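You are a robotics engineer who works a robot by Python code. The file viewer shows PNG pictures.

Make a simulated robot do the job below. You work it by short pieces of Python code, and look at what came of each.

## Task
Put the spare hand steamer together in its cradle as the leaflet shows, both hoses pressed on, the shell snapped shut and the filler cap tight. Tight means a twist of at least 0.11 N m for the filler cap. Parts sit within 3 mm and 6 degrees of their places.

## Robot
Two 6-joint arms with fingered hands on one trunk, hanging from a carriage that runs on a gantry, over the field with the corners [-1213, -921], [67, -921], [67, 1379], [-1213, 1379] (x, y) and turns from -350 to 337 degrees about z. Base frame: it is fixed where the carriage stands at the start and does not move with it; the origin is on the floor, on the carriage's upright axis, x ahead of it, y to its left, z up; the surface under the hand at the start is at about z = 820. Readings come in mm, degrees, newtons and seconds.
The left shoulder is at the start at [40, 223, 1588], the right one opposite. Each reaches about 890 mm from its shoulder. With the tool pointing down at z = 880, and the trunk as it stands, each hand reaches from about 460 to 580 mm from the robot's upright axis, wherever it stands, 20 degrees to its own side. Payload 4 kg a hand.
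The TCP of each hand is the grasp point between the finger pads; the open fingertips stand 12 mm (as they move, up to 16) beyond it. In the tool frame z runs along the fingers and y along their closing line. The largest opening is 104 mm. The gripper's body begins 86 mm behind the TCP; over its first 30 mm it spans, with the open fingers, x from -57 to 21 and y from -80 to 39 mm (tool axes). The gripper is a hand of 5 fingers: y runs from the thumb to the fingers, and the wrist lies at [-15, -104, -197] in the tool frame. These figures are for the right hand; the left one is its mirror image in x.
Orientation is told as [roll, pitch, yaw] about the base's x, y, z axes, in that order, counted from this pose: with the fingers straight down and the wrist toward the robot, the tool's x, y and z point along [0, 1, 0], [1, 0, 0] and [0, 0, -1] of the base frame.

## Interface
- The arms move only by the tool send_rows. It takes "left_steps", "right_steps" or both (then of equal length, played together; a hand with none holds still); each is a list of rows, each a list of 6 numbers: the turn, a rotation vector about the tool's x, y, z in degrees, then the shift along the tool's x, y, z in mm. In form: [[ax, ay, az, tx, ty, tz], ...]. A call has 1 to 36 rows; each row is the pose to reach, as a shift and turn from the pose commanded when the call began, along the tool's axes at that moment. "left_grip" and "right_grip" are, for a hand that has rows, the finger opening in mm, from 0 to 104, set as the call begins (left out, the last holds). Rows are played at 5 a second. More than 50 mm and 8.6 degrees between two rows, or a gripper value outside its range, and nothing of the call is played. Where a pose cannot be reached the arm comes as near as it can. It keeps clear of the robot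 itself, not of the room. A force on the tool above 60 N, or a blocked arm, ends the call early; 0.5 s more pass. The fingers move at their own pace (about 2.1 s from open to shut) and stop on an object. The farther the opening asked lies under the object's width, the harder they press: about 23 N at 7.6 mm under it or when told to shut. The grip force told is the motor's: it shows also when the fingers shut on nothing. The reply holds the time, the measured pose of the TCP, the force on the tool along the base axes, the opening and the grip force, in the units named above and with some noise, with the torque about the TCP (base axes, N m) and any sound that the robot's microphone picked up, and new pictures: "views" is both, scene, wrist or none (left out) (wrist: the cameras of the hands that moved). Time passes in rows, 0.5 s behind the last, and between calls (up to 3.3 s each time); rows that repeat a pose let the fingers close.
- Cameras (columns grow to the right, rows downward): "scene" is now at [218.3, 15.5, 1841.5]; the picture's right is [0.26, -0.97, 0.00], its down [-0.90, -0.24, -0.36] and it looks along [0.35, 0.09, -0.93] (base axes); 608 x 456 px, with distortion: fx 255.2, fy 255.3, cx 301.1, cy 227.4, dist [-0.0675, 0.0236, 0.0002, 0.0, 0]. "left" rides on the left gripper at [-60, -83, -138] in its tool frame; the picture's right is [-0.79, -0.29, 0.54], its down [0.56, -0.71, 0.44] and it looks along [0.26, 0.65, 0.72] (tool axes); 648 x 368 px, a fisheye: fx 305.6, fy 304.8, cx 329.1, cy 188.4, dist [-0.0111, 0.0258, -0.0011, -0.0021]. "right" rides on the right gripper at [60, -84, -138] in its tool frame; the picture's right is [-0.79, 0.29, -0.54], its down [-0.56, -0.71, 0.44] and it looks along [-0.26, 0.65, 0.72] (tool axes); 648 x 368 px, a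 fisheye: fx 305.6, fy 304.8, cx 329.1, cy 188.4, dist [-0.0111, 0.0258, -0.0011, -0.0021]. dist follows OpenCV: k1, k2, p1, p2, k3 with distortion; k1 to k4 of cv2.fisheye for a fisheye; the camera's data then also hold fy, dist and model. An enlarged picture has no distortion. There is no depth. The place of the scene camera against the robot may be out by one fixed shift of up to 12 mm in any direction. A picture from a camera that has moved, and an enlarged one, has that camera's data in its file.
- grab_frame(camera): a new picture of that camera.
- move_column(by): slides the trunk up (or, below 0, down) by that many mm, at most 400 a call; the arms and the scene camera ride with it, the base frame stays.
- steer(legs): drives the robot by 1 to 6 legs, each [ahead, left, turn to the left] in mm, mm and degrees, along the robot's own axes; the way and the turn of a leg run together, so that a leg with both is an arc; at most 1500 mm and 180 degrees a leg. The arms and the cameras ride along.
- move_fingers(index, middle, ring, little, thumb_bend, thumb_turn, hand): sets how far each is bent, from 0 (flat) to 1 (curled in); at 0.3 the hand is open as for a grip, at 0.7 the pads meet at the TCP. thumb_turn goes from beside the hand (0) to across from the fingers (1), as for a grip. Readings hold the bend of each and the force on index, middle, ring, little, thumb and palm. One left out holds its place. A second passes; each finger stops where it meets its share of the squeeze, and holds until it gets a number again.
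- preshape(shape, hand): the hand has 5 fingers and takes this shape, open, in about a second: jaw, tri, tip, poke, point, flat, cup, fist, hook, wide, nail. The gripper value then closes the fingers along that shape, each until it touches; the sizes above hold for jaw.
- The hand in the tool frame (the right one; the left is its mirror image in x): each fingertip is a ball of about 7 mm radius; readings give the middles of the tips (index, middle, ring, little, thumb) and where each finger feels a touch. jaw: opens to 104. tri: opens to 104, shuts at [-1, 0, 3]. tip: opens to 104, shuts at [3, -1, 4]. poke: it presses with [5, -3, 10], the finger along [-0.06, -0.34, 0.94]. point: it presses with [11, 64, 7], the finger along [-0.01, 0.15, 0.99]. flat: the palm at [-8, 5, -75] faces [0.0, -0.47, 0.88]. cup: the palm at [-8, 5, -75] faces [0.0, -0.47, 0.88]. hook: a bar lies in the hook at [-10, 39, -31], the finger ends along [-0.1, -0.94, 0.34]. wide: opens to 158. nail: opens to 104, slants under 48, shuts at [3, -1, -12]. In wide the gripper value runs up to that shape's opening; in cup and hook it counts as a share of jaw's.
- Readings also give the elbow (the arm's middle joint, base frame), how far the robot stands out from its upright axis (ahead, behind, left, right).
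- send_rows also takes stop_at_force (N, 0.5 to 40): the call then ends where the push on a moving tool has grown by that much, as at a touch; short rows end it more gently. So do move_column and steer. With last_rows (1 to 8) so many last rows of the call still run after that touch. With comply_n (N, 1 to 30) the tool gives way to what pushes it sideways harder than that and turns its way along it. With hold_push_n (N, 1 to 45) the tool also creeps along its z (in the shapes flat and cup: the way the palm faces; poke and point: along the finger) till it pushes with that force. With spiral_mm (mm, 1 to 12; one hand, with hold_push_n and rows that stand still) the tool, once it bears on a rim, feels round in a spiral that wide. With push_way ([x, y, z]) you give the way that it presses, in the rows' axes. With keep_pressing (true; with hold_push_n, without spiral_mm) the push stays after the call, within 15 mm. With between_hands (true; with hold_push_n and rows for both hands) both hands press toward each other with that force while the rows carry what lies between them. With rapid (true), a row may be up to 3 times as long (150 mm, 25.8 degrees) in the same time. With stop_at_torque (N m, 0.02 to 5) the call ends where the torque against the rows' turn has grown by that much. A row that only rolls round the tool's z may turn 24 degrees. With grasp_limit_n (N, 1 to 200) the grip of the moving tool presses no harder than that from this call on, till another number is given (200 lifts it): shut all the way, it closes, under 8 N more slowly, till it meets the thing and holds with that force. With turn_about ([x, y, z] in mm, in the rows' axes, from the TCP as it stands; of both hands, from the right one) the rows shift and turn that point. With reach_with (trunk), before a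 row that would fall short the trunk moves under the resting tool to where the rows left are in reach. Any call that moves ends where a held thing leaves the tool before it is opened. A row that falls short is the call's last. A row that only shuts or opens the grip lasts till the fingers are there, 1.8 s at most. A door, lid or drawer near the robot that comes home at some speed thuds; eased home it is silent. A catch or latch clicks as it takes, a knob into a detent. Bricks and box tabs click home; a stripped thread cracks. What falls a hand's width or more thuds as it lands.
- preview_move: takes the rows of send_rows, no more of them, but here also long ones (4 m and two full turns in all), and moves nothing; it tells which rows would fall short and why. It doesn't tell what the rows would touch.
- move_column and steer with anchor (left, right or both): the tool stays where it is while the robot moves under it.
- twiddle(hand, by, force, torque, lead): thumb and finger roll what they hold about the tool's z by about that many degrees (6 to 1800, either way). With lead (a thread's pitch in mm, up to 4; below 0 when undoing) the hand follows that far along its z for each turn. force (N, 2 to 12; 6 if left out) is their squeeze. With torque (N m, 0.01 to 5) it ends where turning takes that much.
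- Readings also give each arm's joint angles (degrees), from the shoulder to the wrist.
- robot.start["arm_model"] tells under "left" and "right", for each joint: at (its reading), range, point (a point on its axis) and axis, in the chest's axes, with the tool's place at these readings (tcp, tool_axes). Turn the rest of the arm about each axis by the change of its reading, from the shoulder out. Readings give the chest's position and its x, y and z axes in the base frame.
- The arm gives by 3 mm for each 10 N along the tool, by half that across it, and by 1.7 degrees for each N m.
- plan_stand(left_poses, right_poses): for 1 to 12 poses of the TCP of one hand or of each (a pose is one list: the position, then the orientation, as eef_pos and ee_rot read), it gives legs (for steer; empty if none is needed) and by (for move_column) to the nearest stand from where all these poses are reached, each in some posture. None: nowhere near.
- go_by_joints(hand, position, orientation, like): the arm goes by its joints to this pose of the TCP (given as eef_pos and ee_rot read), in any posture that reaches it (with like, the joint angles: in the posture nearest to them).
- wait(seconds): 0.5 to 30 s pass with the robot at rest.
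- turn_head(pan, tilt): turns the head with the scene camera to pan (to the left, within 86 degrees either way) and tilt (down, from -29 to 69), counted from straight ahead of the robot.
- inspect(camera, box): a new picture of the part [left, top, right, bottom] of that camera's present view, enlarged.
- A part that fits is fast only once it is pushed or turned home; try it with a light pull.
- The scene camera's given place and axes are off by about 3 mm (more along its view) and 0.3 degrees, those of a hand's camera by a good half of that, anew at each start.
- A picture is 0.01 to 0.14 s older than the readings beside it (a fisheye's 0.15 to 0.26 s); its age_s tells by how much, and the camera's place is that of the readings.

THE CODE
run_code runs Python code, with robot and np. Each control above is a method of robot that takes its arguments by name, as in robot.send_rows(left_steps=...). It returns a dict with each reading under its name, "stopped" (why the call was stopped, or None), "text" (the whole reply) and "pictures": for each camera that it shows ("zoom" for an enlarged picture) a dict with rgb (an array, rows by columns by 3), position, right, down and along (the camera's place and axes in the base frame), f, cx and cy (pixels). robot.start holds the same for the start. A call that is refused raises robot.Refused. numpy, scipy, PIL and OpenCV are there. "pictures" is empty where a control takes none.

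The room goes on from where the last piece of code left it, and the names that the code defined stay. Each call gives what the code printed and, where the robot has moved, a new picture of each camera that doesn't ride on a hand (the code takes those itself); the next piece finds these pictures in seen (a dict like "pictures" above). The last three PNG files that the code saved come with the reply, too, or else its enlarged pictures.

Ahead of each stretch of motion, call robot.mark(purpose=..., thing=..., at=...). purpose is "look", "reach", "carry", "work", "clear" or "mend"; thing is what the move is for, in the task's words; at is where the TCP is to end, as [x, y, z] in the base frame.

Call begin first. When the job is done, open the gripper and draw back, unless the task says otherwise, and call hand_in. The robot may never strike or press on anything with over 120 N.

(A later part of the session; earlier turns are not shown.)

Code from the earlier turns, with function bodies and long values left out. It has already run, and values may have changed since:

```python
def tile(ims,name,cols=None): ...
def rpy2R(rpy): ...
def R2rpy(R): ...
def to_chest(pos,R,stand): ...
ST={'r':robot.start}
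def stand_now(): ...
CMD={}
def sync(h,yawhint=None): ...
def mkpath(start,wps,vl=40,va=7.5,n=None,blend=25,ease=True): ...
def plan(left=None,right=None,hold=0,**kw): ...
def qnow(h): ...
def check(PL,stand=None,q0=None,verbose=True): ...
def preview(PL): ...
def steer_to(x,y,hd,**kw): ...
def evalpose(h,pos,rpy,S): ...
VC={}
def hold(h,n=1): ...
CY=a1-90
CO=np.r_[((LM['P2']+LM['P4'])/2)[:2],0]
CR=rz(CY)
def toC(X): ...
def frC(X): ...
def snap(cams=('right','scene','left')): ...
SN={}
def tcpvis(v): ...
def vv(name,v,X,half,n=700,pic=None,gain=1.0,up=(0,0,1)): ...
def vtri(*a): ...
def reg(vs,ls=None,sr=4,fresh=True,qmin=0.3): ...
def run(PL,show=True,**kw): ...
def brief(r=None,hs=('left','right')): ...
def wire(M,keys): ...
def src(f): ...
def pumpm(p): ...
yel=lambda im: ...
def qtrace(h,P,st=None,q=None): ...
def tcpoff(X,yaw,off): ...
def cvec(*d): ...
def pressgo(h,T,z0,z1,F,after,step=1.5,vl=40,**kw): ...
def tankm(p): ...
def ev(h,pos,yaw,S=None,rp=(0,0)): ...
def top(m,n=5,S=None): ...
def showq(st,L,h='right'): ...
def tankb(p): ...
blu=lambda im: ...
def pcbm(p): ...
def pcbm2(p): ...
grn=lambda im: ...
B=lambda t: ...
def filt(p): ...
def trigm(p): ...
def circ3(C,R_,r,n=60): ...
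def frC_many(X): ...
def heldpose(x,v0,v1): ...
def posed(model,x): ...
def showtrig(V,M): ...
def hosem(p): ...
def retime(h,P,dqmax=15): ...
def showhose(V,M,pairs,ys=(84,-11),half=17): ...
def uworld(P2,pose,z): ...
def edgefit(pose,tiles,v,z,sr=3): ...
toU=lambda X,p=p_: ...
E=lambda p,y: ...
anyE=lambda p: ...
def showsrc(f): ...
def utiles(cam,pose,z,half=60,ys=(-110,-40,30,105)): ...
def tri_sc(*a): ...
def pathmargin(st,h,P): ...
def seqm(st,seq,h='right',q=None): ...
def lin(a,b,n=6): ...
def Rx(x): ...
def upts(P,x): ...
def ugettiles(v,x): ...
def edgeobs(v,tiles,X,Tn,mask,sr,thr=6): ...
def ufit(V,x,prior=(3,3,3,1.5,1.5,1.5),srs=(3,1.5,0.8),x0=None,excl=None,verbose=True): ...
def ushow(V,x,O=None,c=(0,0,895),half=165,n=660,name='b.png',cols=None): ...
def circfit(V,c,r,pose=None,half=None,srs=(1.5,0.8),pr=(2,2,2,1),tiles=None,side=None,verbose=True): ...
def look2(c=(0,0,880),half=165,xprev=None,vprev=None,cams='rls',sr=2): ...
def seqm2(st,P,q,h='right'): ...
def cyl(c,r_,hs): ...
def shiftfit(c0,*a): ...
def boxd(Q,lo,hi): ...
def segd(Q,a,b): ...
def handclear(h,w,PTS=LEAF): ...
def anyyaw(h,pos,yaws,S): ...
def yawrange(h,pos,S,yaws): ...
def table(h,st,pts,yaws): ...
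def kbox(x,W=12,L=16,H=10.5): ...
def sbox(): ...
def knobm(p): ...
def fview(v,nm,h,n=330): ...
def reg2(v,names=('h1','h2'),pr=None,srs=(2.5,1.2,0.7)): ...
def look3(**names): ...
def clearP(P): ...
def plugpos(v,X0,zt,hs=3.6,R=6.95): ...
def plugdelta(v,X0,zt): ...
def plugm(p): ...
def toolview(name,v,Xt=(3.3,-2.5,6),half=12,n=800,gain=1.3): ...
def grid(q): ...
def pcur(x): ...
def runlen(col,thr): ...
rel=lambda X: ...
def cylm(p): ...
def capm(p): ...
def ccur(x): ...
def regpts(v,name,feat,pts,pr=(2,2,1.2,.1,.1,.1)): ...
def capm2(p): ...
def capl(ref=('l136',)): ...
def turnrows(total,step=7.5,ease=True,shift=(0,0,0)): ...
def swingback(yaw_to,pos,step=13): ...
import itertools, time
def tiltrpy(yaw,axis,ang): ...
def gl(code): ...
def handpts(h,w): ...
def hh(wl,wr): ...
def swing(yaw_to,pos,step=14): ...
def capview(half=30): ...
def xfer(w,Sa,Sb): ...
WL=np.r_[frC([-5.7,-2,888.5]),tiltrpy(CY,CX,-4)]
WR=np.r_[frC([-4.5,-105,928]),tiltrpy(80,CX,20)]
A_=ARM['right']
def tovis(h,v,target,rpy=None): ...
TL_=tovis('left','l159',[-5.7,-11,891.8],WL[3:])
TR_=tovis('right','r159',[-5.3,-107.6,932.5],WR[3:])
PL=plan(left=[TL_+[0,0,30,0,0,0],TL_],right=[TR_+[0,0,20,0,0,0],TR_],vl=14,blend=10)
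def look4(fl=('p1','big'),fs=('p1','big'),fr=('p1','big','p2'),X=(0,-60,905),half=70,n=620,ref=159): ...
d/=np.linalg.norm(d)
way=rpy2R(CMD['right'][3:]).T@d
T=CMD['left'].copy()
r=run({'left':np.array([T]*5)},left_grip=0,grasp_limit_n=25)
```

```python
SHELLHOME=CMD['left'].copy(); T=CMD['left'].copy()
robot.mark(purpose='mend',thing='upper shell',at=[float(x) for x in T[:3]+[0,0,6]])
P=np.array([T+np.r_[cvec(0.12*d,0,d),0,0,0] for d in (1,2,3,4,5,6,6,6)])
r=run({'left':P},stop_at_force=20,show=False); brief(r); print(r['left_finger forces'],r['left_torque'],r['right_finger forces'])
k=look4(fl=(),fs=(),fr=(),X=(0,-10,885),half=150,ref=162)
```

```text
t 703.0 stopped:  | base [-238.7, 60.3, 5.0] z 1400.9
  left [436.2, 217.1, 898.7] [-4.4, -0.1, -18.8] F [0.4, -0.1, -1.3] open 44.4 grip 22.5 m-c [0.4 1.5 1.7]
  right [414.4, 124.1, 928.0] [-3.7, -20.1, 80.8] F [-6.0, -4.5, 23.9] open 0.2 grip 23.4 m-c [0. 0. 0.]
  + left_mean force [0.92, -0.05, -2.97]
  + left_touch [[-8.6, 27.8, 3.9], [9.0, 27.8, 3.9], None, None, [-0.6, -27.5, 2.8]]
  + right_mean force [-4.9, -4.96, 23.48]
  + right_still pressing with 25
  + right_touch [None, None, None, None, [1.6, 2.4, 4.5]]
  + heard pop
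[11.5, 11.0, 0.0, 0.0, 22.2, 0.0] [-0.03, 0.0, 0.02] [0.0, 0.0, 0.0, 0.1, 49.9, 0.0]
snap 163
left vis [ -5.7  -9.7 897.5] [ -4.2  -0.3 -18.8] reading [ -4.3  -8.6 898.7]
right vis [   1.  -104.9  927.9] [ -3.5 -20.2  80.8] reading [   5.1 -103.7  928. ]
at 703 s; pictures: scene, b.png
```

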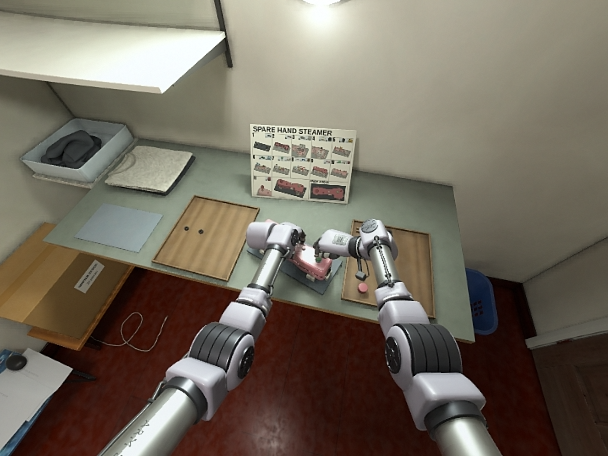

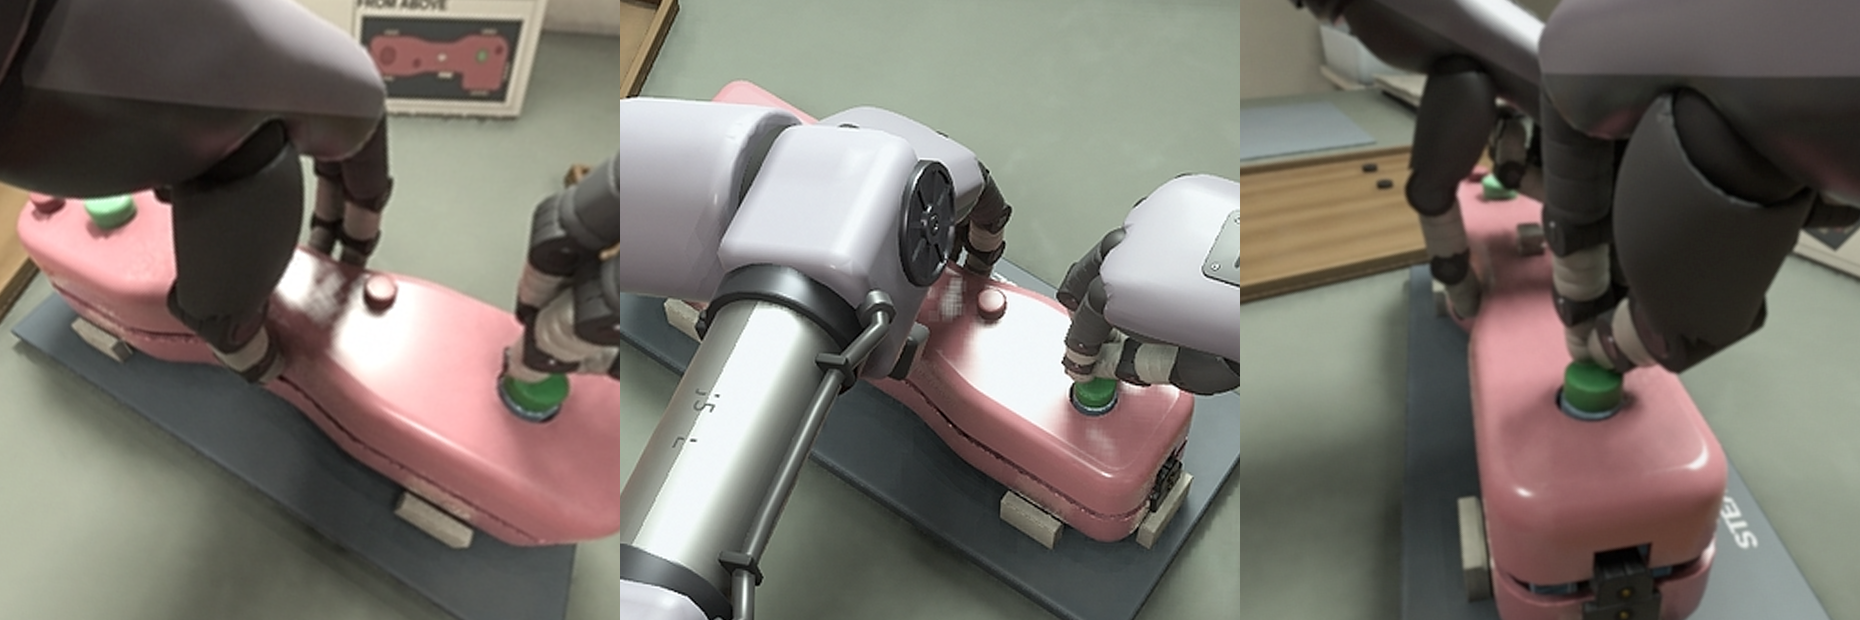

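```python
T=CMD['right'].copy(); G=np.r_[frC([-22,-190,965]),WR[3:]]
robot.mark(purpose='mend',thing='tank',at=[float(x) for x in G[:3]])
Pr=np.r_[[T+np.r_[cvec(0,-0.14*d,d),0,0,0] for d in (4,9,16)],mkpath(T+np.r_[cvec(0,-2.2,16),0,0,0],[T+np.r_[cvec(-4,-22,42),0,0,0],G+[0,0,8,0,0,0]],vl=24,blend=16,ease=False)]
Tl=CMD['left'].copy(); Pl=np.array([Tl+np.r_[cvec(1.3*min(1,(i+1)/2),-0.6*min(1,(i+1)/2),0),0,0,0] for i in range(len(Pr))])
PL={'right':Pr,'left':Pl}; check(PL); r=run(PL); sync('right')
k=look4(fl=(),fs=(),fr=(),X=(0,-95,900),half=55,ref=162)
```

```text
right rows 8 margins [ 96.  13.  10. 112.  32.  85.] err 0.0 maxdq 11 qend [ 30.  -5.  75.  49. -83. -70.] elbow [  17. -112. 1120.] wrist [ 338. -112. 1124.]
left rows 8 margins [110.  12.  18. 156.  33. 151.] err 0.0 maxdq 1 qend [ 44. -11.  38.   8. -48. -20.] elbow [  44.  241. 1179.] wrist [ 347.  276. 1093.]
t 705.7 stopped:  | base [-238.6, 60.3, 5.0] z 1401.3
  right [353.3, 54.6, 964.0] [-3.0, -19.6, 80.5] F [-0.2, 0.2, 0.7] open 0.2 grip 23.5 m-c [-7.7  3.5 -9. ]
  left [436.3, 215.8, 896.9] [-4.4, 0.0, -18.8] F [0.2, 0.0, -1.1] open 44.4 grip 22.9 m-c [-0.6  1.1 -0.1]
  + left_touch [[-8.9, 28.3, 3.9], [10.3, 28.0, 3.9], None, None, [-0.6, -27.2, 2.5]]
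snap 164
left vis [ -5.1 -10.7 897. ] [ -4.3  -0.  -18.9] reading [ -3.8  -9.8 896.9]
right vis [ -34.5 -190.4  963.9] [ -2.9 -19.5  80.3] reading [ -30.4 -189.2  964. ]
at 706 s; pictures: scene, b.png
```

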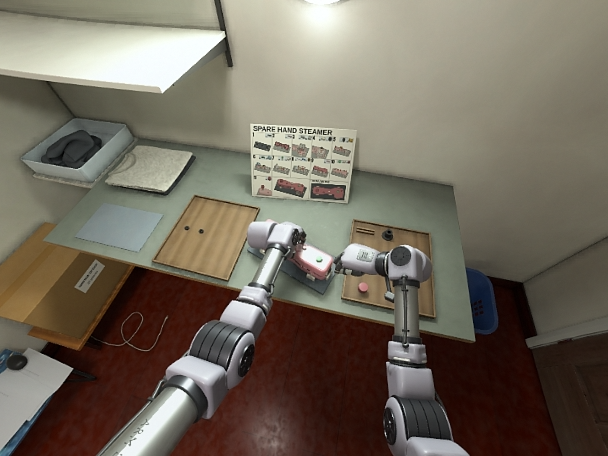

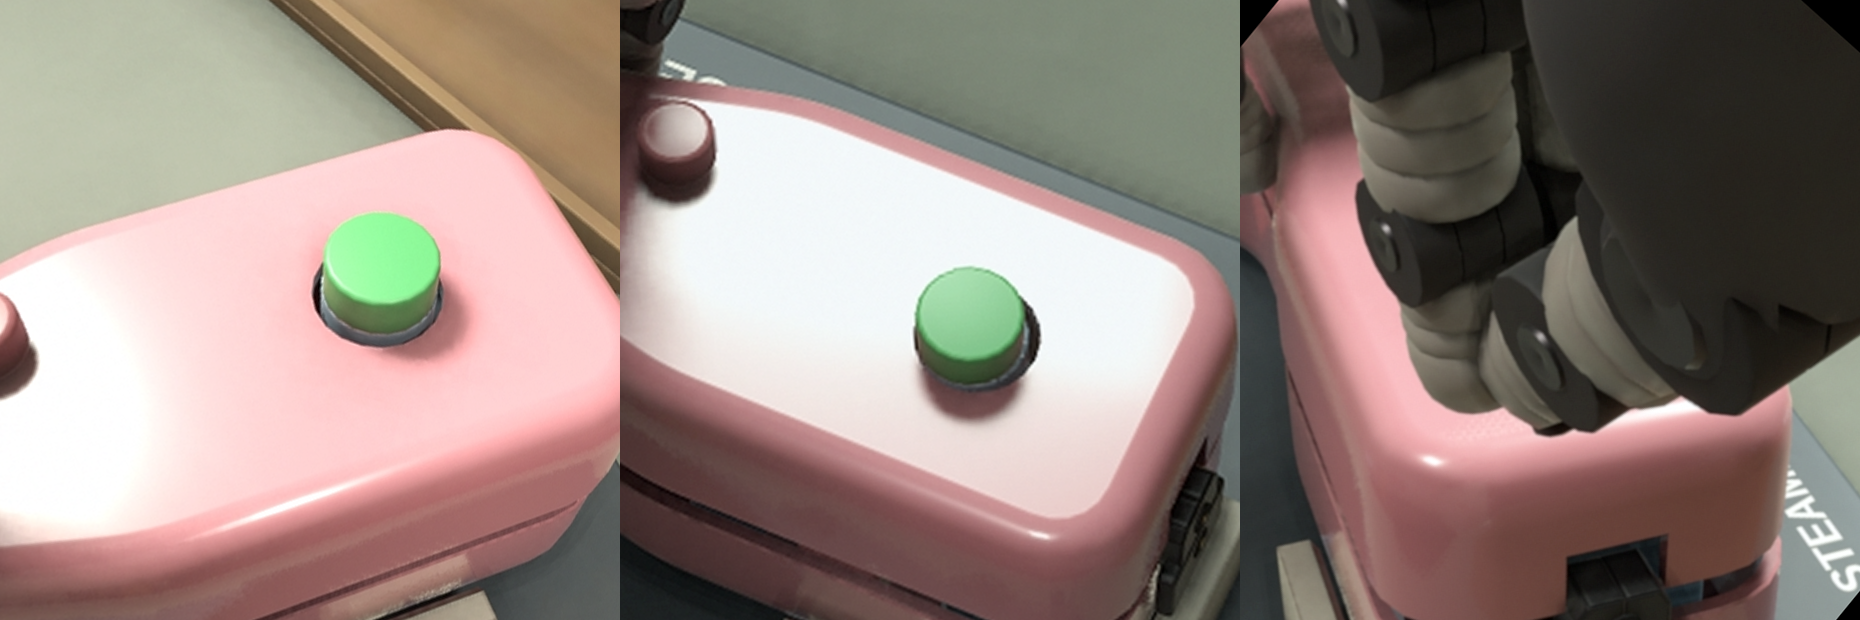

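```python
T=CMD['left'].copy(); robot.mark(purpose='mend',thing='upper shell',at=[float(x) for x in T[:3]+[0,0,62]])
P=np.array([T+[0,0,d,0,0,0] for d in (2,5,9,14,19,24,29,34,39,44,49,54,59,62)]); check({'left':P})
r=run({'left':P},stop_at_force=3)
k=look4(fl=(),fs=(),fr=(),X=(0,-30,890),half=130,ref=164,n=660)
```

```text
left rows 14 margins [108.  10.  17. 156.  33. 152.] err 0.0 maxdq 2 qend [ 42. -13.  53.   5. -61. -18.] elbow [  33.  234. 1172.] wrist [ 347.  276. 1155.]
t 708.9 stopped:  | base [-238.6, 60.3, 5.0] z 1401.3
  left [436.2, 214.9, 959.4] [-4.4, 0.0, -18.8] F [0.3, 0.0, -0.6] open 44.0 grip 23.0 m-c [-0.7  0.2  0.4]
  + left_touch [[-8.5, 28.1, 3.4], [10.0, 28.0, 4.4], None, None, [-0.2, -27.6, 2.2]]
snap 165
left vis [ -6.  -12.8 958.3] [ -4.3  -0.2 -19. ] reading [ -3.6 -10.7 959.4]
right vis [ -34.5 -190.4  963.8] [ -2.8 -19.6  80.3] reading [ -30.4 -189.2  963.9]
at 709 s; pictures: scene, b.png
```

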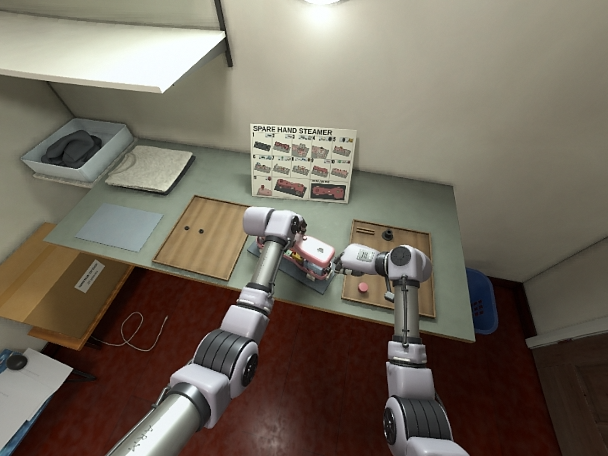

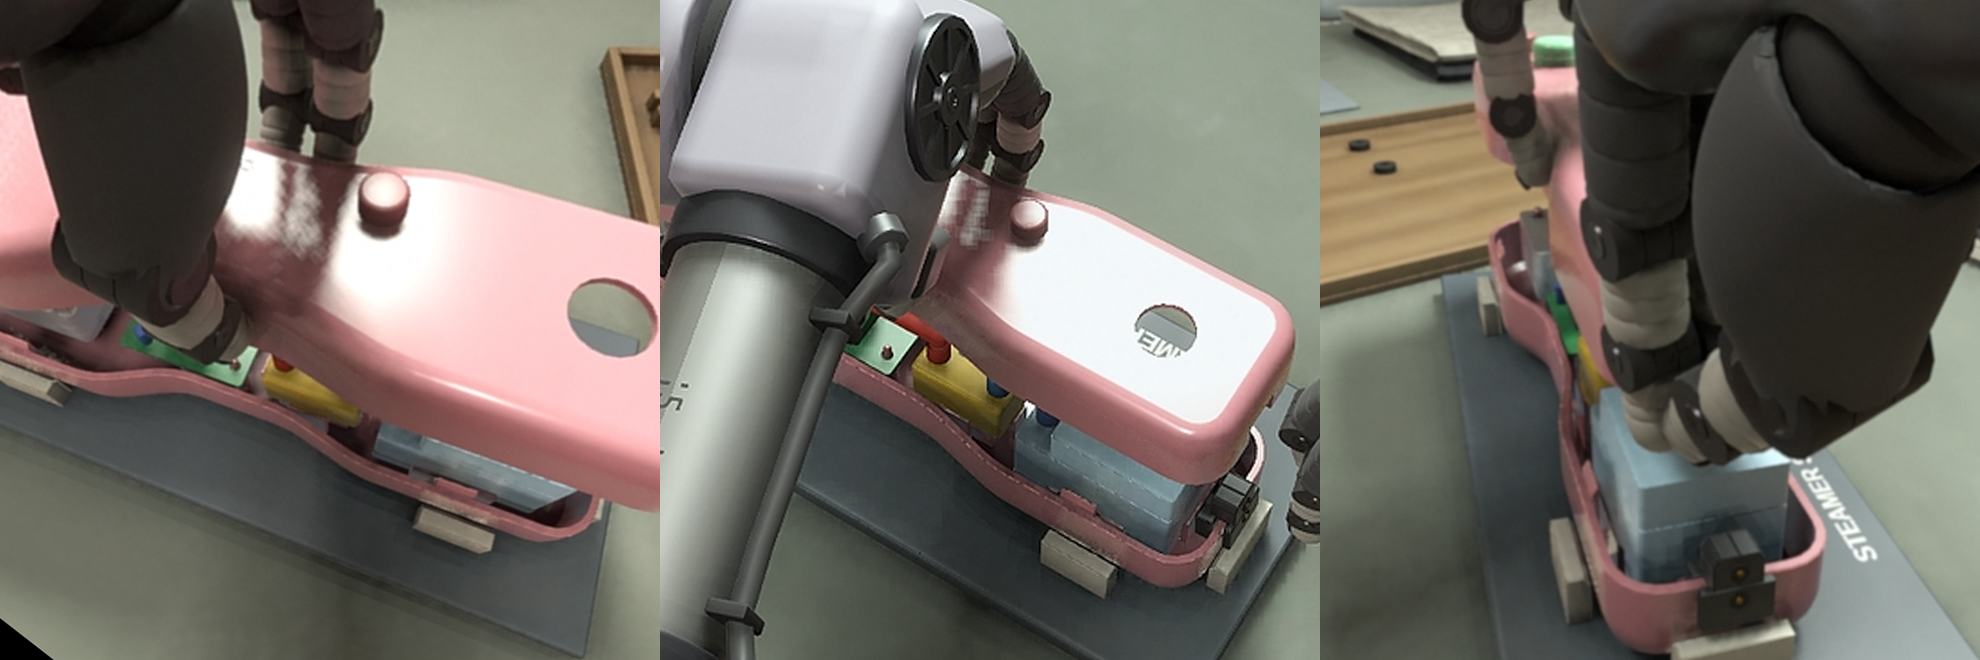

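```python
Sn=stand_now(); BL=np.array([-12.,-51,906]); RD=np.array([-15.,33,905])
SG=np.array(list(itertools.product(range(-260,-99,20),range(60,421,20),range(0,46,5),(1401,))),float)
res=[]
for yw_ in (CY,20,50,80,110,CY+180):
    m=np.min([evalpose('right',frC(X)+[0,0,dz],(0,0,yw_),SG)[0] for X in (BL,RD) for dz in (0,45)],axis=0)
    cost=np.linalg.norm(SG[:,:2]-Sn[:2],axis=1)+4*np.abs(SG[:,2]-Sn[2])
    ok_=np.where(m>14)[0]; ok_=ok_[np.argsort(cost[ok_])][:4]
    for i in ok_:
        wl=xfer(CMD['left'],Sn,SG[i]); tail=wl[:3]+rpy2R(wl[3:])@[-130,0,0]
        print(round(yw_),SG[i],round(m[i]),'left',toC(wl[:3]).round(0),'tail',toC(tail).round(0),'hh %.0f'%hh(wl,np.r_[frC(RD),0,0,yw_]))
```

```text
-19 [-260.   60.   40. 1401.] 14 left [-337.  255.  959.] tail [-263.  149.  968.] hh 202
-19 [-240.   60.   45. 1401.] 19 left [-375.  283.  959.] tail [-291.  184.  968.] hh 240
-19 [-260.   80.   40. 1401.] 18 left [-343.  274.  959.] tail [-269.  168.  968.] hh 217
-19 [-240.  100.   40. 1401.] 16 left [-331.  300.  959.] tail [-256.  193.  968.] hh 222
20 [-260.   60.   35. 1401.] 17 left [-282.  229.  959.] tail [-218.  117.  968.] hh 201
20 [-240.   60.   40. 1401.] 18 left [-318.  262.  959.] tail [-244.  156.  968.] hh 239
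20 [-260.   80.   35. 1401.] 17 left [-289.  248.  959.] tail [-224.  135.  968.] hh 216
20 [-240.  100.   35. 1401.] 14 left [-276.  273.  959.] tail [-212.  161.  968.] hh 220
50 [-240.   60.   30. 1401.] 16 left [-212.  204.  959.] tail [-157.   87.  968.] hh 180
50 [-240.  100.   25. 1401.] 14 left [-175.  207.  959.] tail [-131.   85.  968.] hh 160
50 [-240.   80.   30. 1401.] 17 left [-218.  223.  959.] tail [-163.  106.  968.] hh 198
50 [-260.   60.   30. 1401.] 16 left [-230.  198.  959.] tail [-176.   80.  968.] hh 191
80 [-220.   60.   30. 1401.] 19 left [-193.  211.  959.] tail [-138.   93.  968.] hh 171
80 [-240.   60.   35. 1401.] 21 left [-264.  235.  959.] tail [-199.  123.  968.] hh 239
80 [-220.  100.   25. 1401.] 18 left [-156.  213.  959.] tail [-112.   91.  968.] hh 151
80 [-200.   80.   25. 1401.] 15 left [-131.  201.  959.] tail [-87.  79. 968.] hh 130
110 [-180.   80.   30. 1401.] 14 left [-161.  242.  959.] tail [-106.  125.  968.] hh 179
110 [-200.   80.   35. 1401.] 16 left [-232.  267.  959.] tail [-167.  155.  968.] hh 240
110 [-220.   80.   40. 1401.] 18 left [-305.  287.  959.] tail [-231.  181.  968.] hh 304
110 [-160.  100.   25. 1401.] 14 left [-100.  232.  959.] tail [-55. 110. 968.] hh 137
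161 [-120.  420.   45. 1401.] 15 left [-377.  663.  959.] tail [-294.  563.  968.] hh 574
at 709 s; pictures: none, as the robot has not moved
```

```python
S3=np.array([-228,64,30,1401.]); q=qnow('right'); w=CMD['right']
for s_ in [np.r_[Sn[:3]+(S3[:3]-Sn[:3])*u,1401] for u in np.linspace(0,1,5)]:
    p,R=to_chest(w[:3],rpy2R(w[3:]),s_); q,e=A_.ik(p,R,q); print(s_.round(0),q.round(0),A_.margin(q).round(0),round(e,1))
LEFTHOVER=CMD['left'].copy()
robot.mark(purpose='mend',thing='upper shell',at=[float(x) for x in xfer(CMD['left'],Sn,S3)[:3]])
r=steer_to(-227.5,64.5,30,anchor='right')
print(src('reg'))
```

```text
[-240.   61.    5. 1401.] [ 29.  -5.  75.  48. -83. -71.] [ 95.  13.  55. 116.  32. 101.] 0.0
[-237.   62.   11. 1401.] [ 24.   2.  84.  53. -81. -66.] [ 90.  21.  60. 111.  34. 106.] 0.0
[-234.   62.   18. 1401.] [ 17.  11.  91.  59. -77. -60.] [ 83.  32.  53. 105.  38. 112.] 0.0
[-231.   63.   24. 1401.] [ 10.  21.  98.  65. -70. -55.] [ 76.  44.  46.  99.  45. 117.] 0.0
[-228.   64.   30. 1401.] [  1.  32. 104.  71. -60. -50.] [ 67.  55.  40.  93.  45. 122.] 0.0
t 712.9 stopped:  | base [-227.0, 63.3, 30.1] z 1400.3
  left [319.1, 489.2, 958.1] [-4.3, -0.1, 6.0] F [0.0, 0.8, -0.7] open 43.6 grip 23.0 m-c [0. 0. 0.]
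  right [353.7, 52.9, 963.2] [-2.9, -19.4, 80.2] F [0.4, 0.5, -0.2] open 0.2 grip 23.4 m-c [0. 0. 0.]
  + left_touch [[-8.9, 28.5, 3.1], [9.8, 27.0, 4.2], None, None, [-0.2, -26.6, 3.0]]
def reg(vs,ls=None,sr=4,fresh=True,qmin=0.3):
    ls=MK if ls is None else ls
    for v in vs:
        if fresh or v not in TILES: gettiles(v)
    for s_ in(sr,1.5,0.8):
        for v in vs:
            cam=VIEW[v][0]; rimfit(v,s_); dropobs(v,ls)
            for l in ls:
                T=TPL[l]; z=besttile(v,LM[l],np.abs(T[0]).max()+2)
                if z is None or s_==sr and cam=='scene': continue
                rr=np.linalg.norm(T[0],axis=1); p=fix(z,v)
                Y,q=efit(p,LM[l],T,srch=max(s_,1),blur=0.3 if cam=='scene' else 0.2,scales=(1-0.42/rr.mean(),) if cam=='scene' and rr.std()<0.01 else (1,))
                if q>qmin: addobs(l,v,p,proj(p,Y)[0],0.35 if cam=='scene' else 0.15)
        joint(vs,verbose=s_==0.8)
at 713 s; pictures: scene
```

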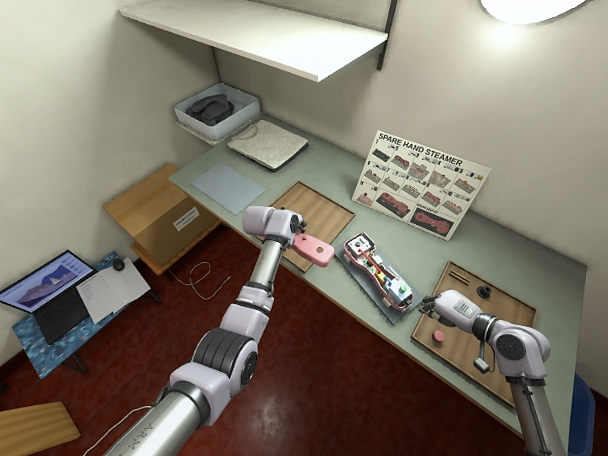

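```python
k=snap(); V=[c+str(k) for c in 'srl']
for v in V: VC[v]=VC[v[0]+'165'].copy()
VC[V[1]][:3]=SN[k]['meas']['right'][0]+[-2,-1,-0.5]-tcpvis(V[1])[0]+VC[V[1]][:3]
try: reg(V,sr=3)
except Exception as e: print('reg',e)
tile([vv('s%d_%d'%(k,i),V[0],frC([-5,y_,880]),55,n=640,gain=1.15) for i,y_ in enumerate((95,15,-70))],'a.png')
tile([vv('r%dv'%k,V[1],frC([-10,-30,885]),90,n=640,gain=1.1),vv('l%dv'%k,V[2],frC([-10,10,885]),110,n=640,gain=1.1),vv('s%d_b'%k,V[0],frC([-12,-40,888]),32,n=640,gain=1.1)],'b.png')
```

```text
snap 166
s166 [ 0.11 -0.41 -0.01 -0.02 -0.   -0.02] rim 221/239 0.08 marks [0.78 0.13 0.4 ]
r166 [-1.28  0.21 -1.51  0.04  0.1   0.21] rim 155/157 0.05 marks []
l166 [-0.34  0.52  0.15  0.1  -0.05 -0.15] rim 174/188 0.08 marks [0.29]
shell [443.99 223.95   0.  ] -18.49
at 713 s; pictures: a.png, b.png
```

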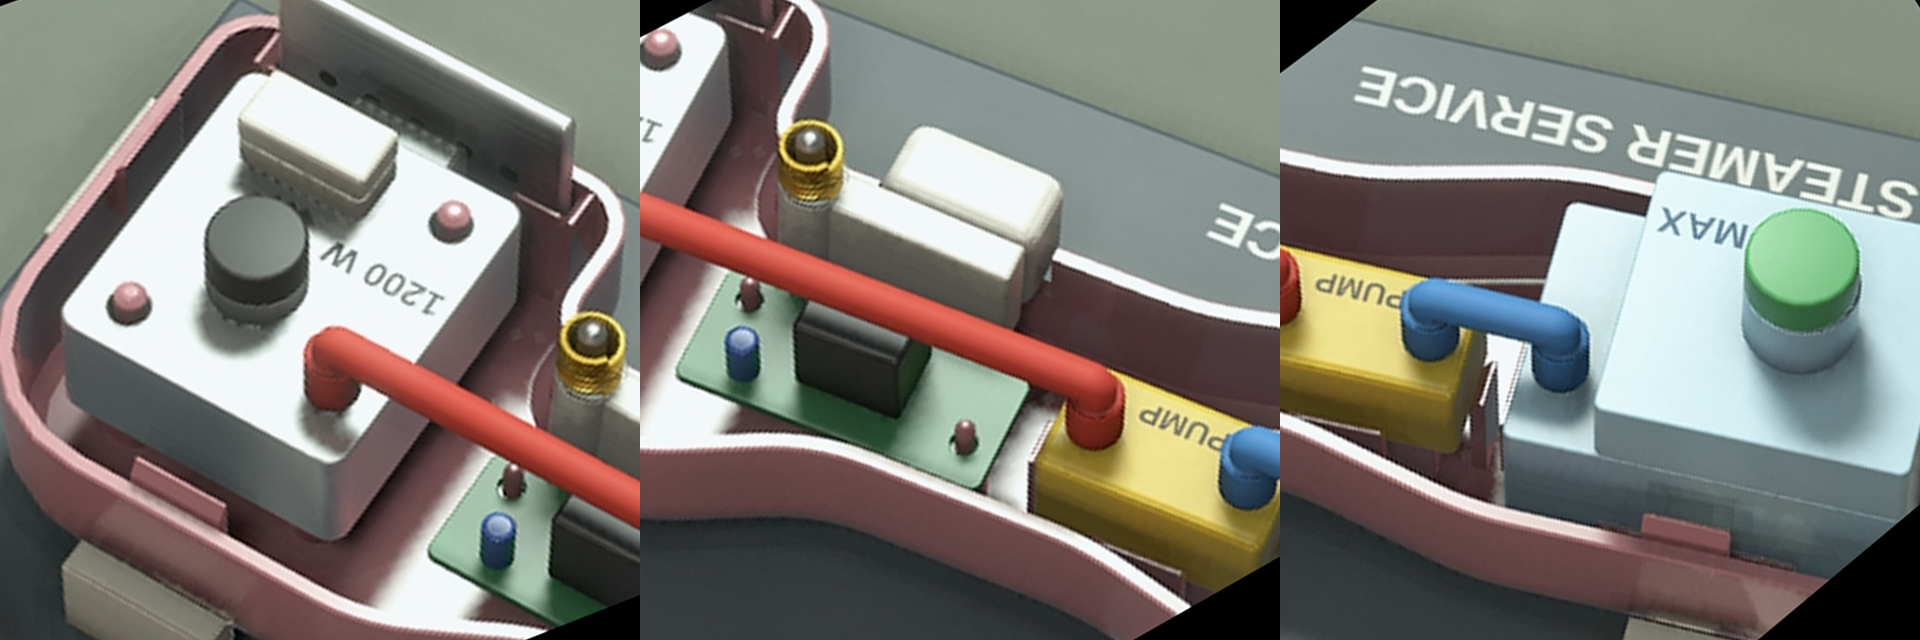

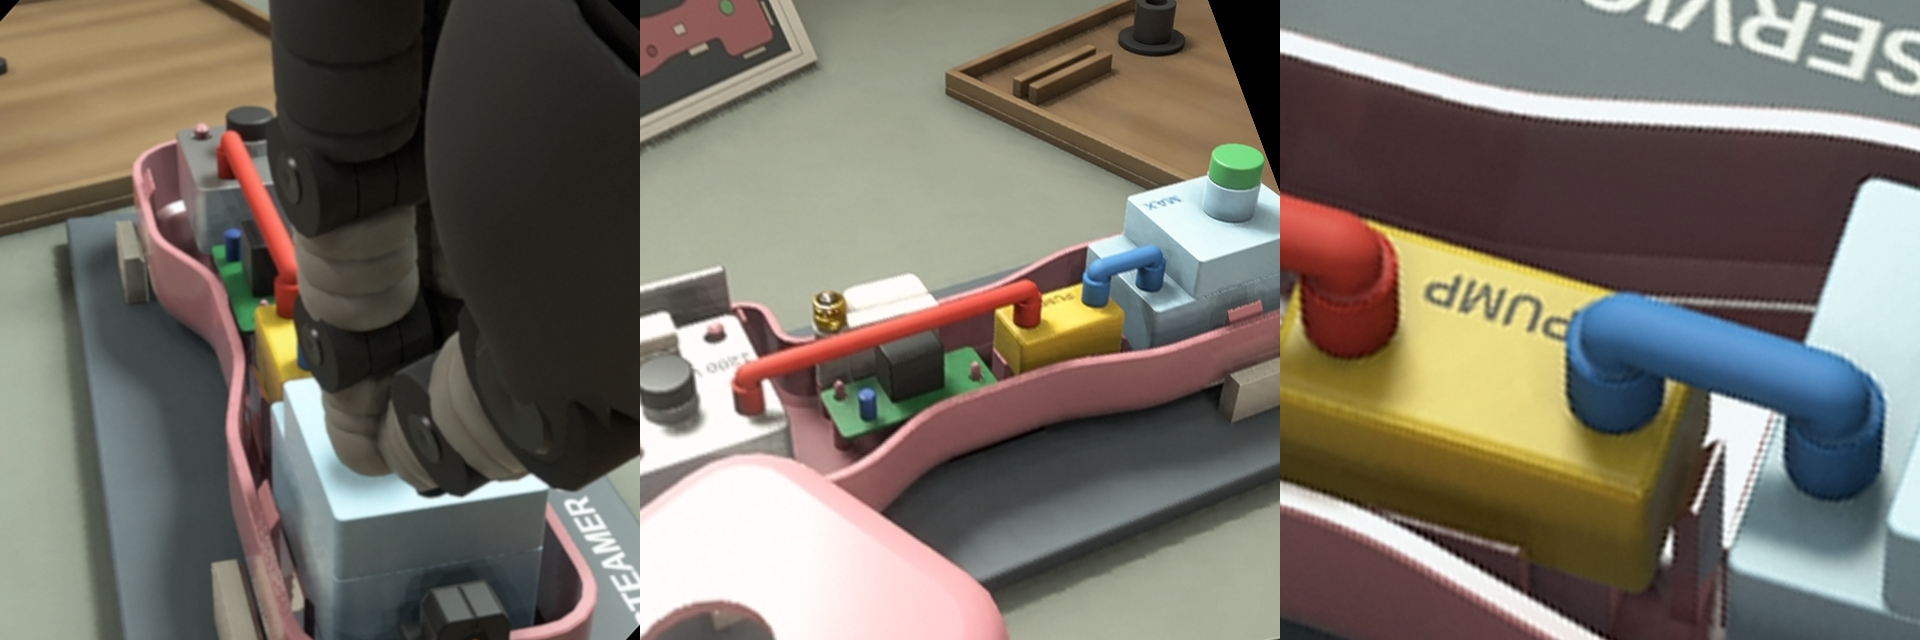

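```python
print(CO,CY)
ends=[(-12,-63.5,884),(-12,-38,884),(-13,-11,884),(-15,82,884)]
tile([vv('%s_e%d'%(v,i),v,frC(X),14,n=440,gain=1.15) for v in (V[2],V[0]) for i,X in enumerate(ends)],'a.png',4)
```

```text
[443.99 223.95   0.  ] -18.48755999781238
at 713 s; pictures: a.png
```

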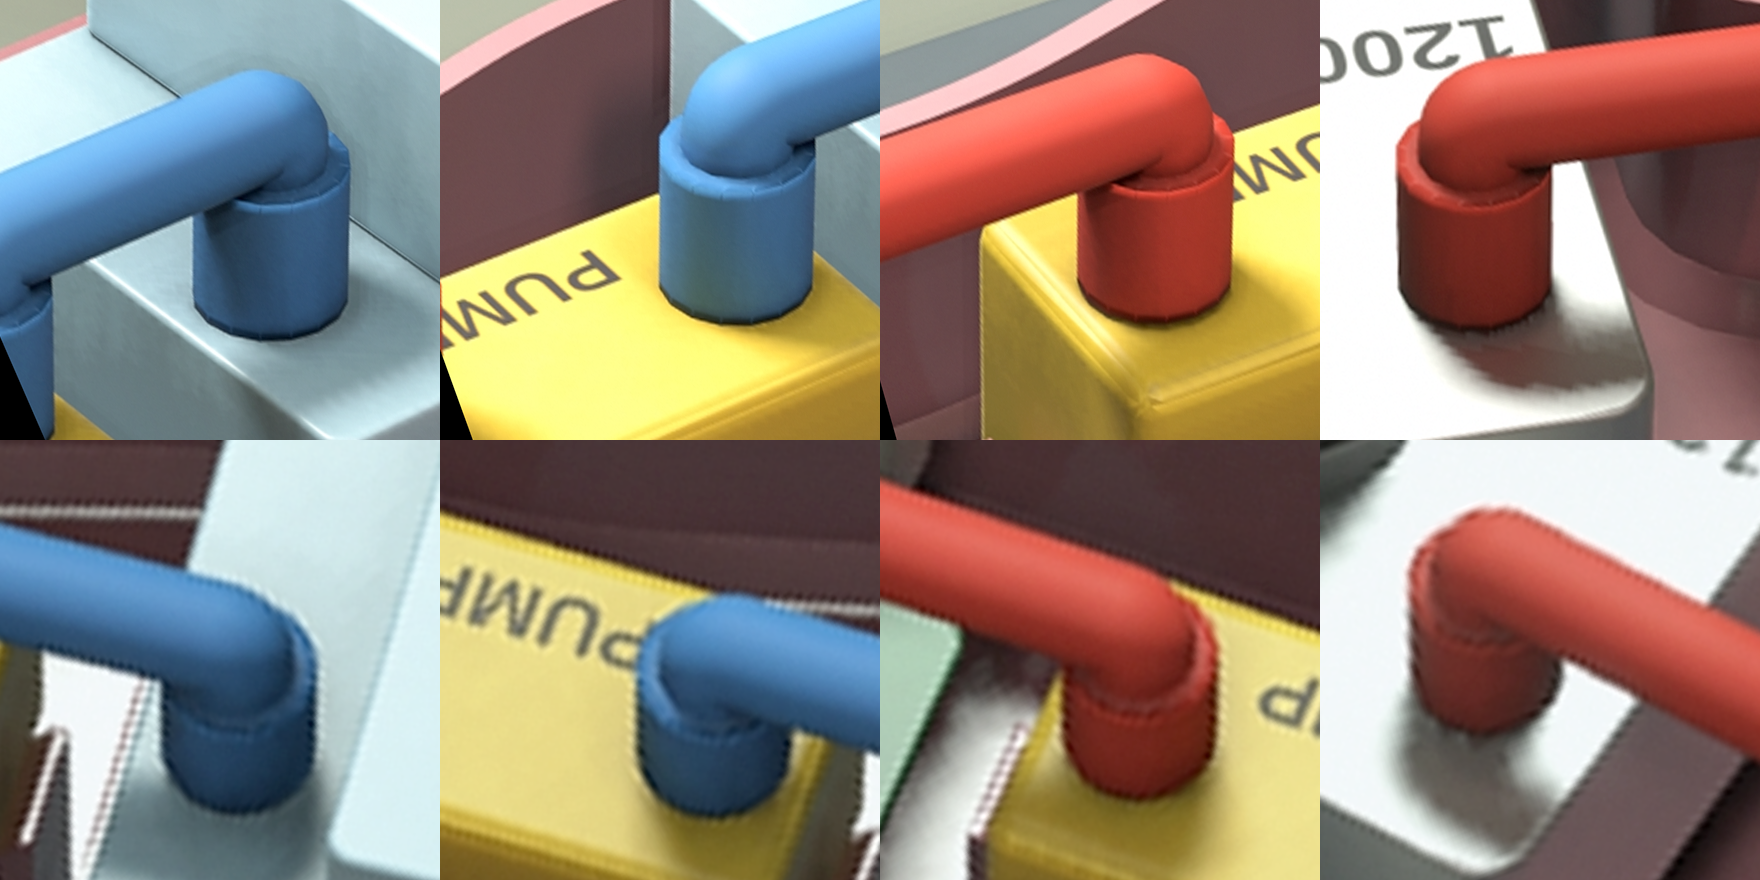

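```python
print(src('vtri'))
pts=[((271,299),(239,303)),((296,284),(273,307)),((276,287),(261,293)),((154,284),(167,235))]
E_=[]
for i,(a,b) in enumerate(pts):
    X=vtri(('l166_e%d'%i,a),('s166_e%d'%i,b)); E_.append(X); print(i,X)
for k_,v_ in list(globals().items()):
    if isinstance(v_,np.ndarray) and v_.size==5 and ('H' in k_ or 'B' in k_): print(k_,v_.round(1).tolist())
```

```text
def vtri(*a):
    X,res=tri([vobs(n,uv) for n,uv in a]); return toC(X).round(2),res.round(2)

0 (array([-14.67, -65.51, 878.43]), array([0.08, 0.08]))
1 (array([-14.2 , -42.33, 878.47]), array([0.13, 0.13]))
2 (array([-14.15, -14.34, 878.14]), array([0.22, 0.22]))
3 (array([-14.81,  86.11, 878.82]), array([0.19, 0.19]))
at 713 s; pictures: none, as the robot has not moved
```

```python
off=SN[166]['meas']['right'][0]-tcpvis('r166')[0]; print('reading-vis',off.round(1))
YH=CY+98; G=np.r_[frC([-14.9,-51,911])+[1,0.5,0],0,0,YH]
PL=plan(right=[np.r_[frC([-16,-70,955]),0,0,YH],G+[0,0,22,0,0,0],G],vl=28,blend=18); check(PL); print(np.array([toC(w[:3]) for w in PL['right']]).round(0), round(hh(CMD['left'],G)))
robot.mark(purpose='mend',thing='blue hose',at=[float(x) for x in G[:3]])
r=run(PL)
def look5(X,half,n=620,cams='rls'):
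    k=snap(); V=[c+str(k) for c in cams]
    for v in V:
        VC[v]=VC[v[0]+'166'].copy()
        if v[0]=='r': VC[v][:3]+=SN[k]['meas']['right'][0]+[-1,-0.5,-0.3]-tcpvis(v)[0]
    reg(V,sr=3); tile([vv(v+'v',v,frC(X),half,n=n,gain=1.1) for v in V],'b.png')
    for h in ('right','left'):
        if h[0] in cams: p,R=tcpvis(h[0]+str(k)); print(h,'vis',toC(p).round(1),R2rpy(R).round(1),'reading',toC(SN[k]['meas'][h][0]).round(1))
    return k
k=look5((-14,-58,900),42); print(ST['r']['right_fingertips'])
```

```text
reading-vis [ 1.5 -0.8 -0.4]
right rows 9 margins [ 69.  27.  41.  96.  33. 119.] err 0.0 maxdq 8 qend [ 31.   4.  67.  32. -75. -53.] elbow [ 107.  -25. 1123.] wrist [ 410.   75. 1108.]
[[ -30. -183.  963.]
 [ -28. -166.  962.]
 [ -25. -142.  960.]
 [ -22. -118.  958.]
 [ -19.  -94.  957.]
 [ -16.  -71.  952.]
 [ -14.  -54.  935.]
 [ -14.  -50.  919.]
 [ -14.  -50.  911.]] 242
t 715.1 stopped:  | base [-227.0, 63.3, 30.0] z 1400.3
  right [414.0, 179.9, 910.2] [0.1, 0.0, 79.5] F [0.0, -0.6, 0.0] open 0.2 grip 23.0 m-c [-0.7 -0.9 -0.8]
snap 167
r167 [-0.17  0.3   0.2  -0.05  0.01  0.2 ] rim 146/148 0.08 marks []
l167 [-0.68  1.52 -0.38  0.1  -0.03 -0.07] rim 173/188 0.11 marks [0.35]
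s167 [ 0.16 -0.58 -0.16 -0.03 -0.   -0.06] rim 190/201 0.10 marks [0.16 0.33]
shell [444.25 223.68   0.  ] -18.5
right vis [-15.8 -49.9 912.2] [ 0.2  0.2 79.7] reading [-14.8 -51.1 910.2]
left vis [-202.5  213.9  959.4] [-4.2 -0.2  6. ] reading [-202.6  211.9  958.1]
[[6.8, 5.8, 4.9], [-10.0, -2.8, 1.6], [-26.2, -4.1, -65.9], [-42.9, -7.1, -69.8], [-0.7, 0.6, 0.5]]
at 715 s; pictures: scene, b.png
```

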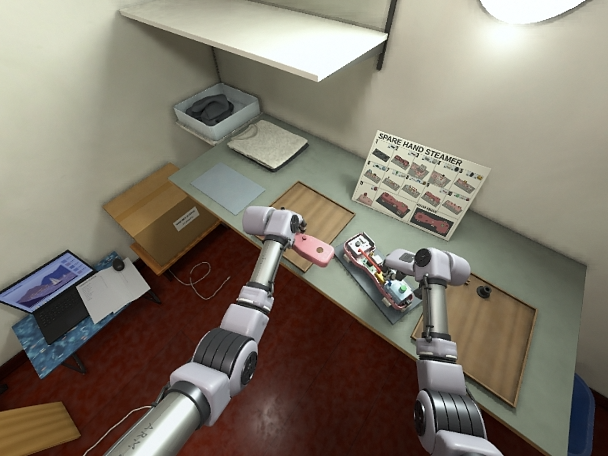

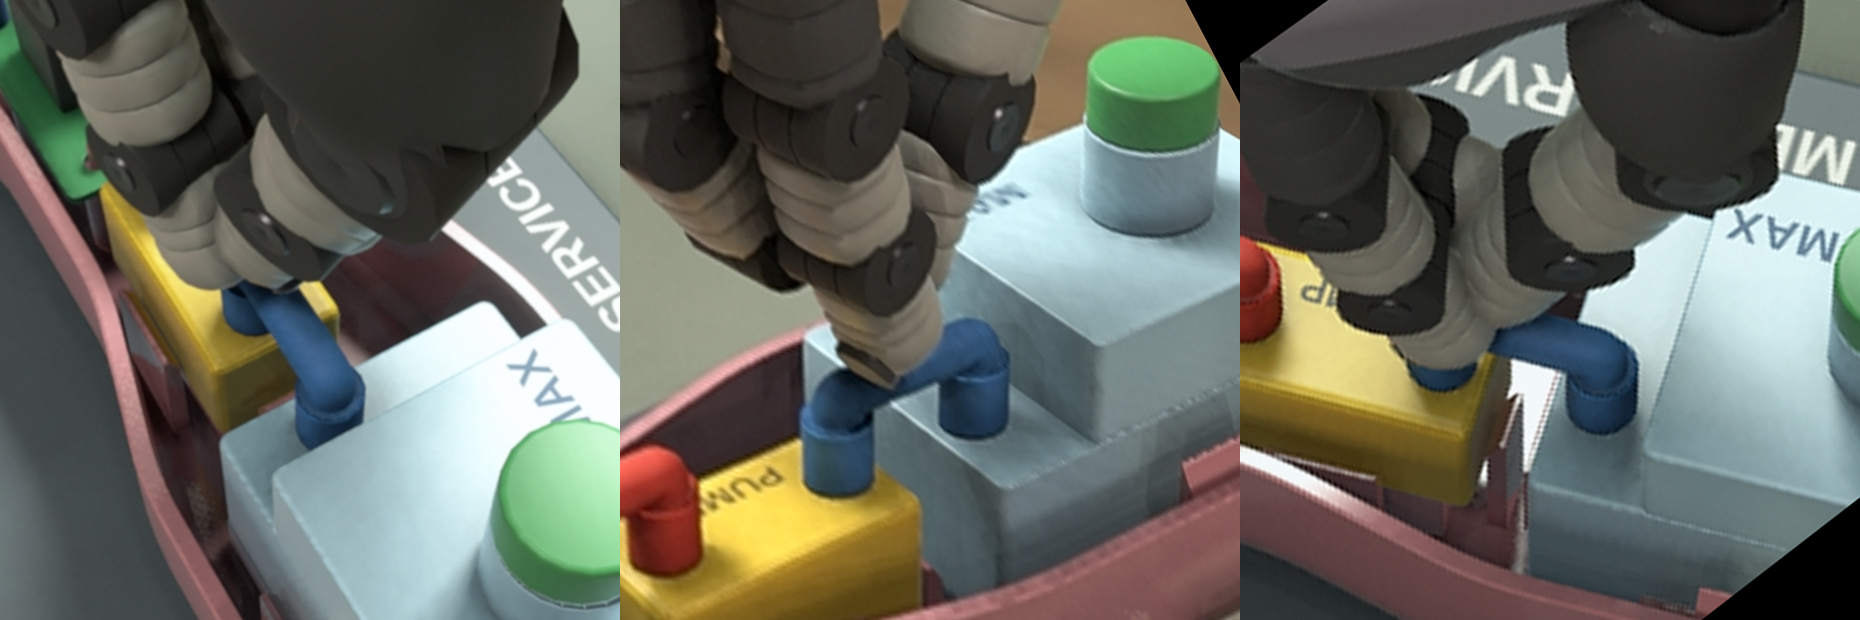

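```python
T=CMD['right'].copy(); T[:3]+=cvec(-0.5,-3,0)
robot.mark(purpose='mend',thing='blue hose',at=[float(x) for x in T[:3]-[0,0,10]])
P=[T-[0,0,d,0,0,0] for d in (3,6,8,9.5,11,12.5,14,15.5,17)]; P.append(P[-1]+[0,0,4,0,0,0])
r=run({'right':np.array(P)},stop_at_force=9,last_rows=1); print(r['text'].split('\n')[0:3])
k=look5((-14,-58,895),36)
```

```text
t 717.2 stopped:  | base [-227.0, 63.3, 30.0] z 1400.2
  right [414.1, 179.2, 910.2] [0.0, 0.0, 79.5] F [0.8, 0.1, 0.2] open 0.2 grip 18.2 m-c [0. 0. 0.]
  + a touch in row 5; it went on from row 10 
  + heard snap
['time_s: 717.2', 'left_eef_pos: [319.4, 489.0, 958.2]', 'left_ee_rot: [-4.3, -0.1, 6.0]']
snap 168
r168 [ 0.2  -0.08 -1.82  0.02  0.05  0.04] rim 147/147 0.07 marks []
l168 [-1.09  1.48 -0.41  0.06 -0.06 -0.05] rim 167/187 0.09 marks [0.19]
s168 [ 0.23 -0.65 -0.06 -0.04 -0.01 -0.03] rim 188/199 0.08 marks [0.1  0.29]
shell [444.47 223.79   0.  ] -18.43
right vis [-16.1 -52.5 910. ] [ 0.1  0.2 79.7] reading [-14.7 -51.9 910.2]
left vis [-202.8  213.8  959.5] [-4.2 -0.3  6. ] reading [-202.5  212.1  958.2]
at 717 s; pictures: scene, b.png
```

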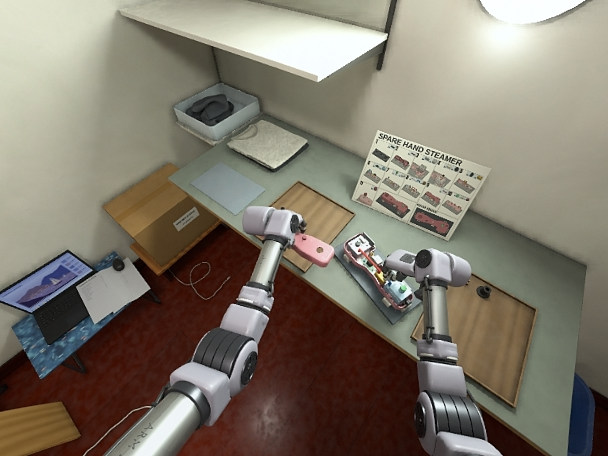

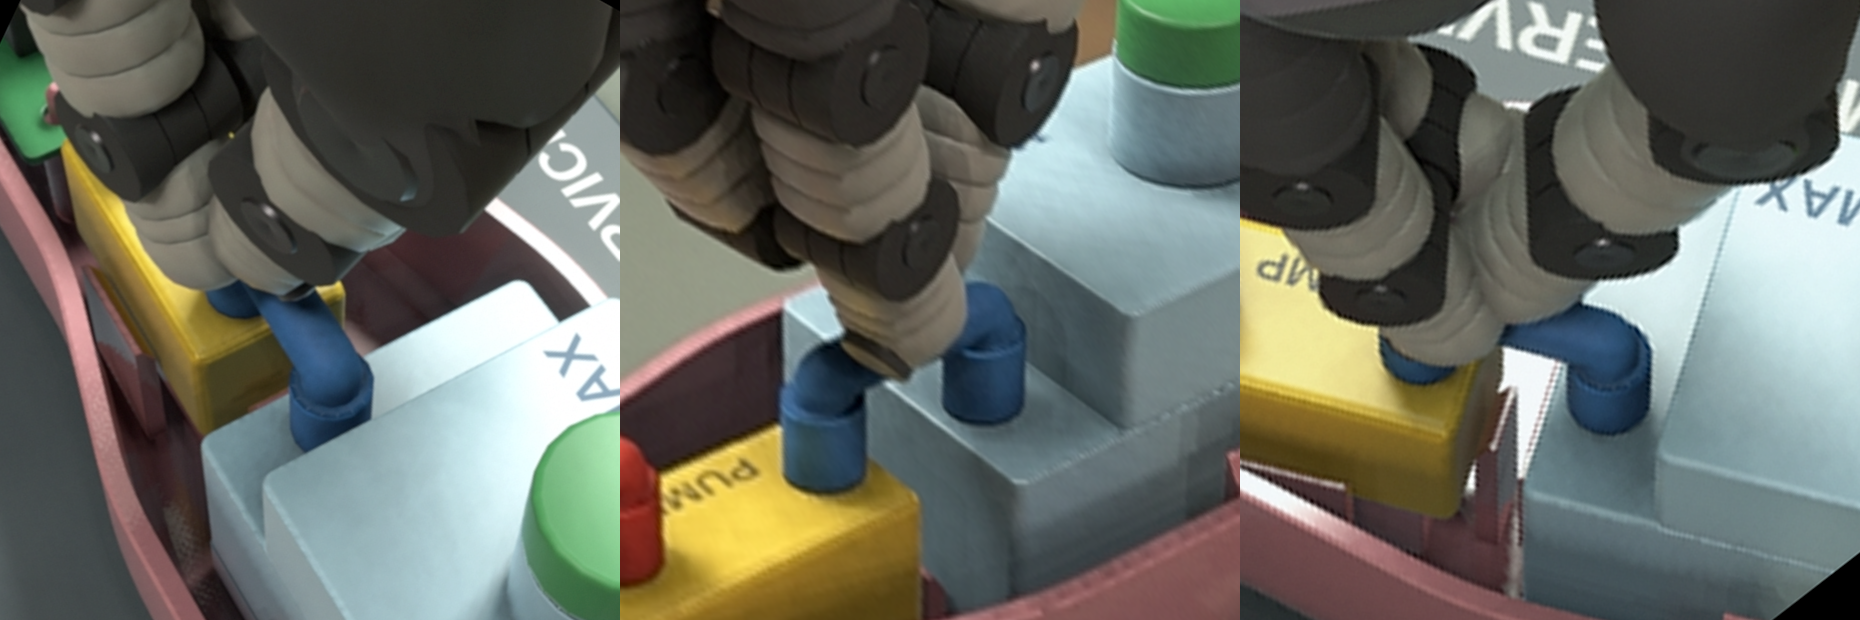

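```python
T=CMD['right'].copy(); G=T.copy(); G[:3]+=cvec(0.2,87,0.5)
robot.mark(purpose='mend',thing='red hose',at=[float(x) for x in G[:3]-[0,0,8]])
PL=plan(right=[T+np.r_[cvec(0,12,6),0,0,0],G+np.r_[cvec(0,-12,6),0,0,0],G],vl=24,blend=10); check(PL); r=run(PL)
k=look5((-14,34,895),36)
```

```text
right rows 6 margins [ 98.  21.  16. 132.  40. 115.] err 0.0 maxdq 8 qend [ 49.  -2.  36.  29. -62. -57.] elbow [ 152.   42. 1196.] wrist [ 437.  156. 1108.]
t 718.9 stopped:  | base [-227.0, 63.3, 30.0] z 1400.3
  right [440.0, 260.5, 911.0] [0.0, 0.0, 79.5] F [-1.4, -0.1, -0.4] open 0.2 grip 22.8 m-c [-1.8 -1.2  0.3]
snap 169
r169 [ 0.02 -1.22 -1.88 -0.07  0.1   0.22] rim 129/129 0.07 marks [0.12]
l169 [-0.65  2.07  0.06  0.04 -0.03 -0.07] rim 182/193 0.09 marks [1.09 0.59]
s169 [ 0.23 -0.47  0.06 -0.02 -0.01 -0.06] rim 160/178 0.10 marks [0.16]
shell [444.44 223.94   0.  ] -18.49
right vis [-15.2  34.  910.8] [ 0.1  0.2 79.7] reading [-15.8  33.3 911. ]
left vis [-202.8  214.   959.7] [-4.2 -0.2  6. ] reading [-202.9  211.6  958.1]
at 719 s; pictures: scene, b.png
```

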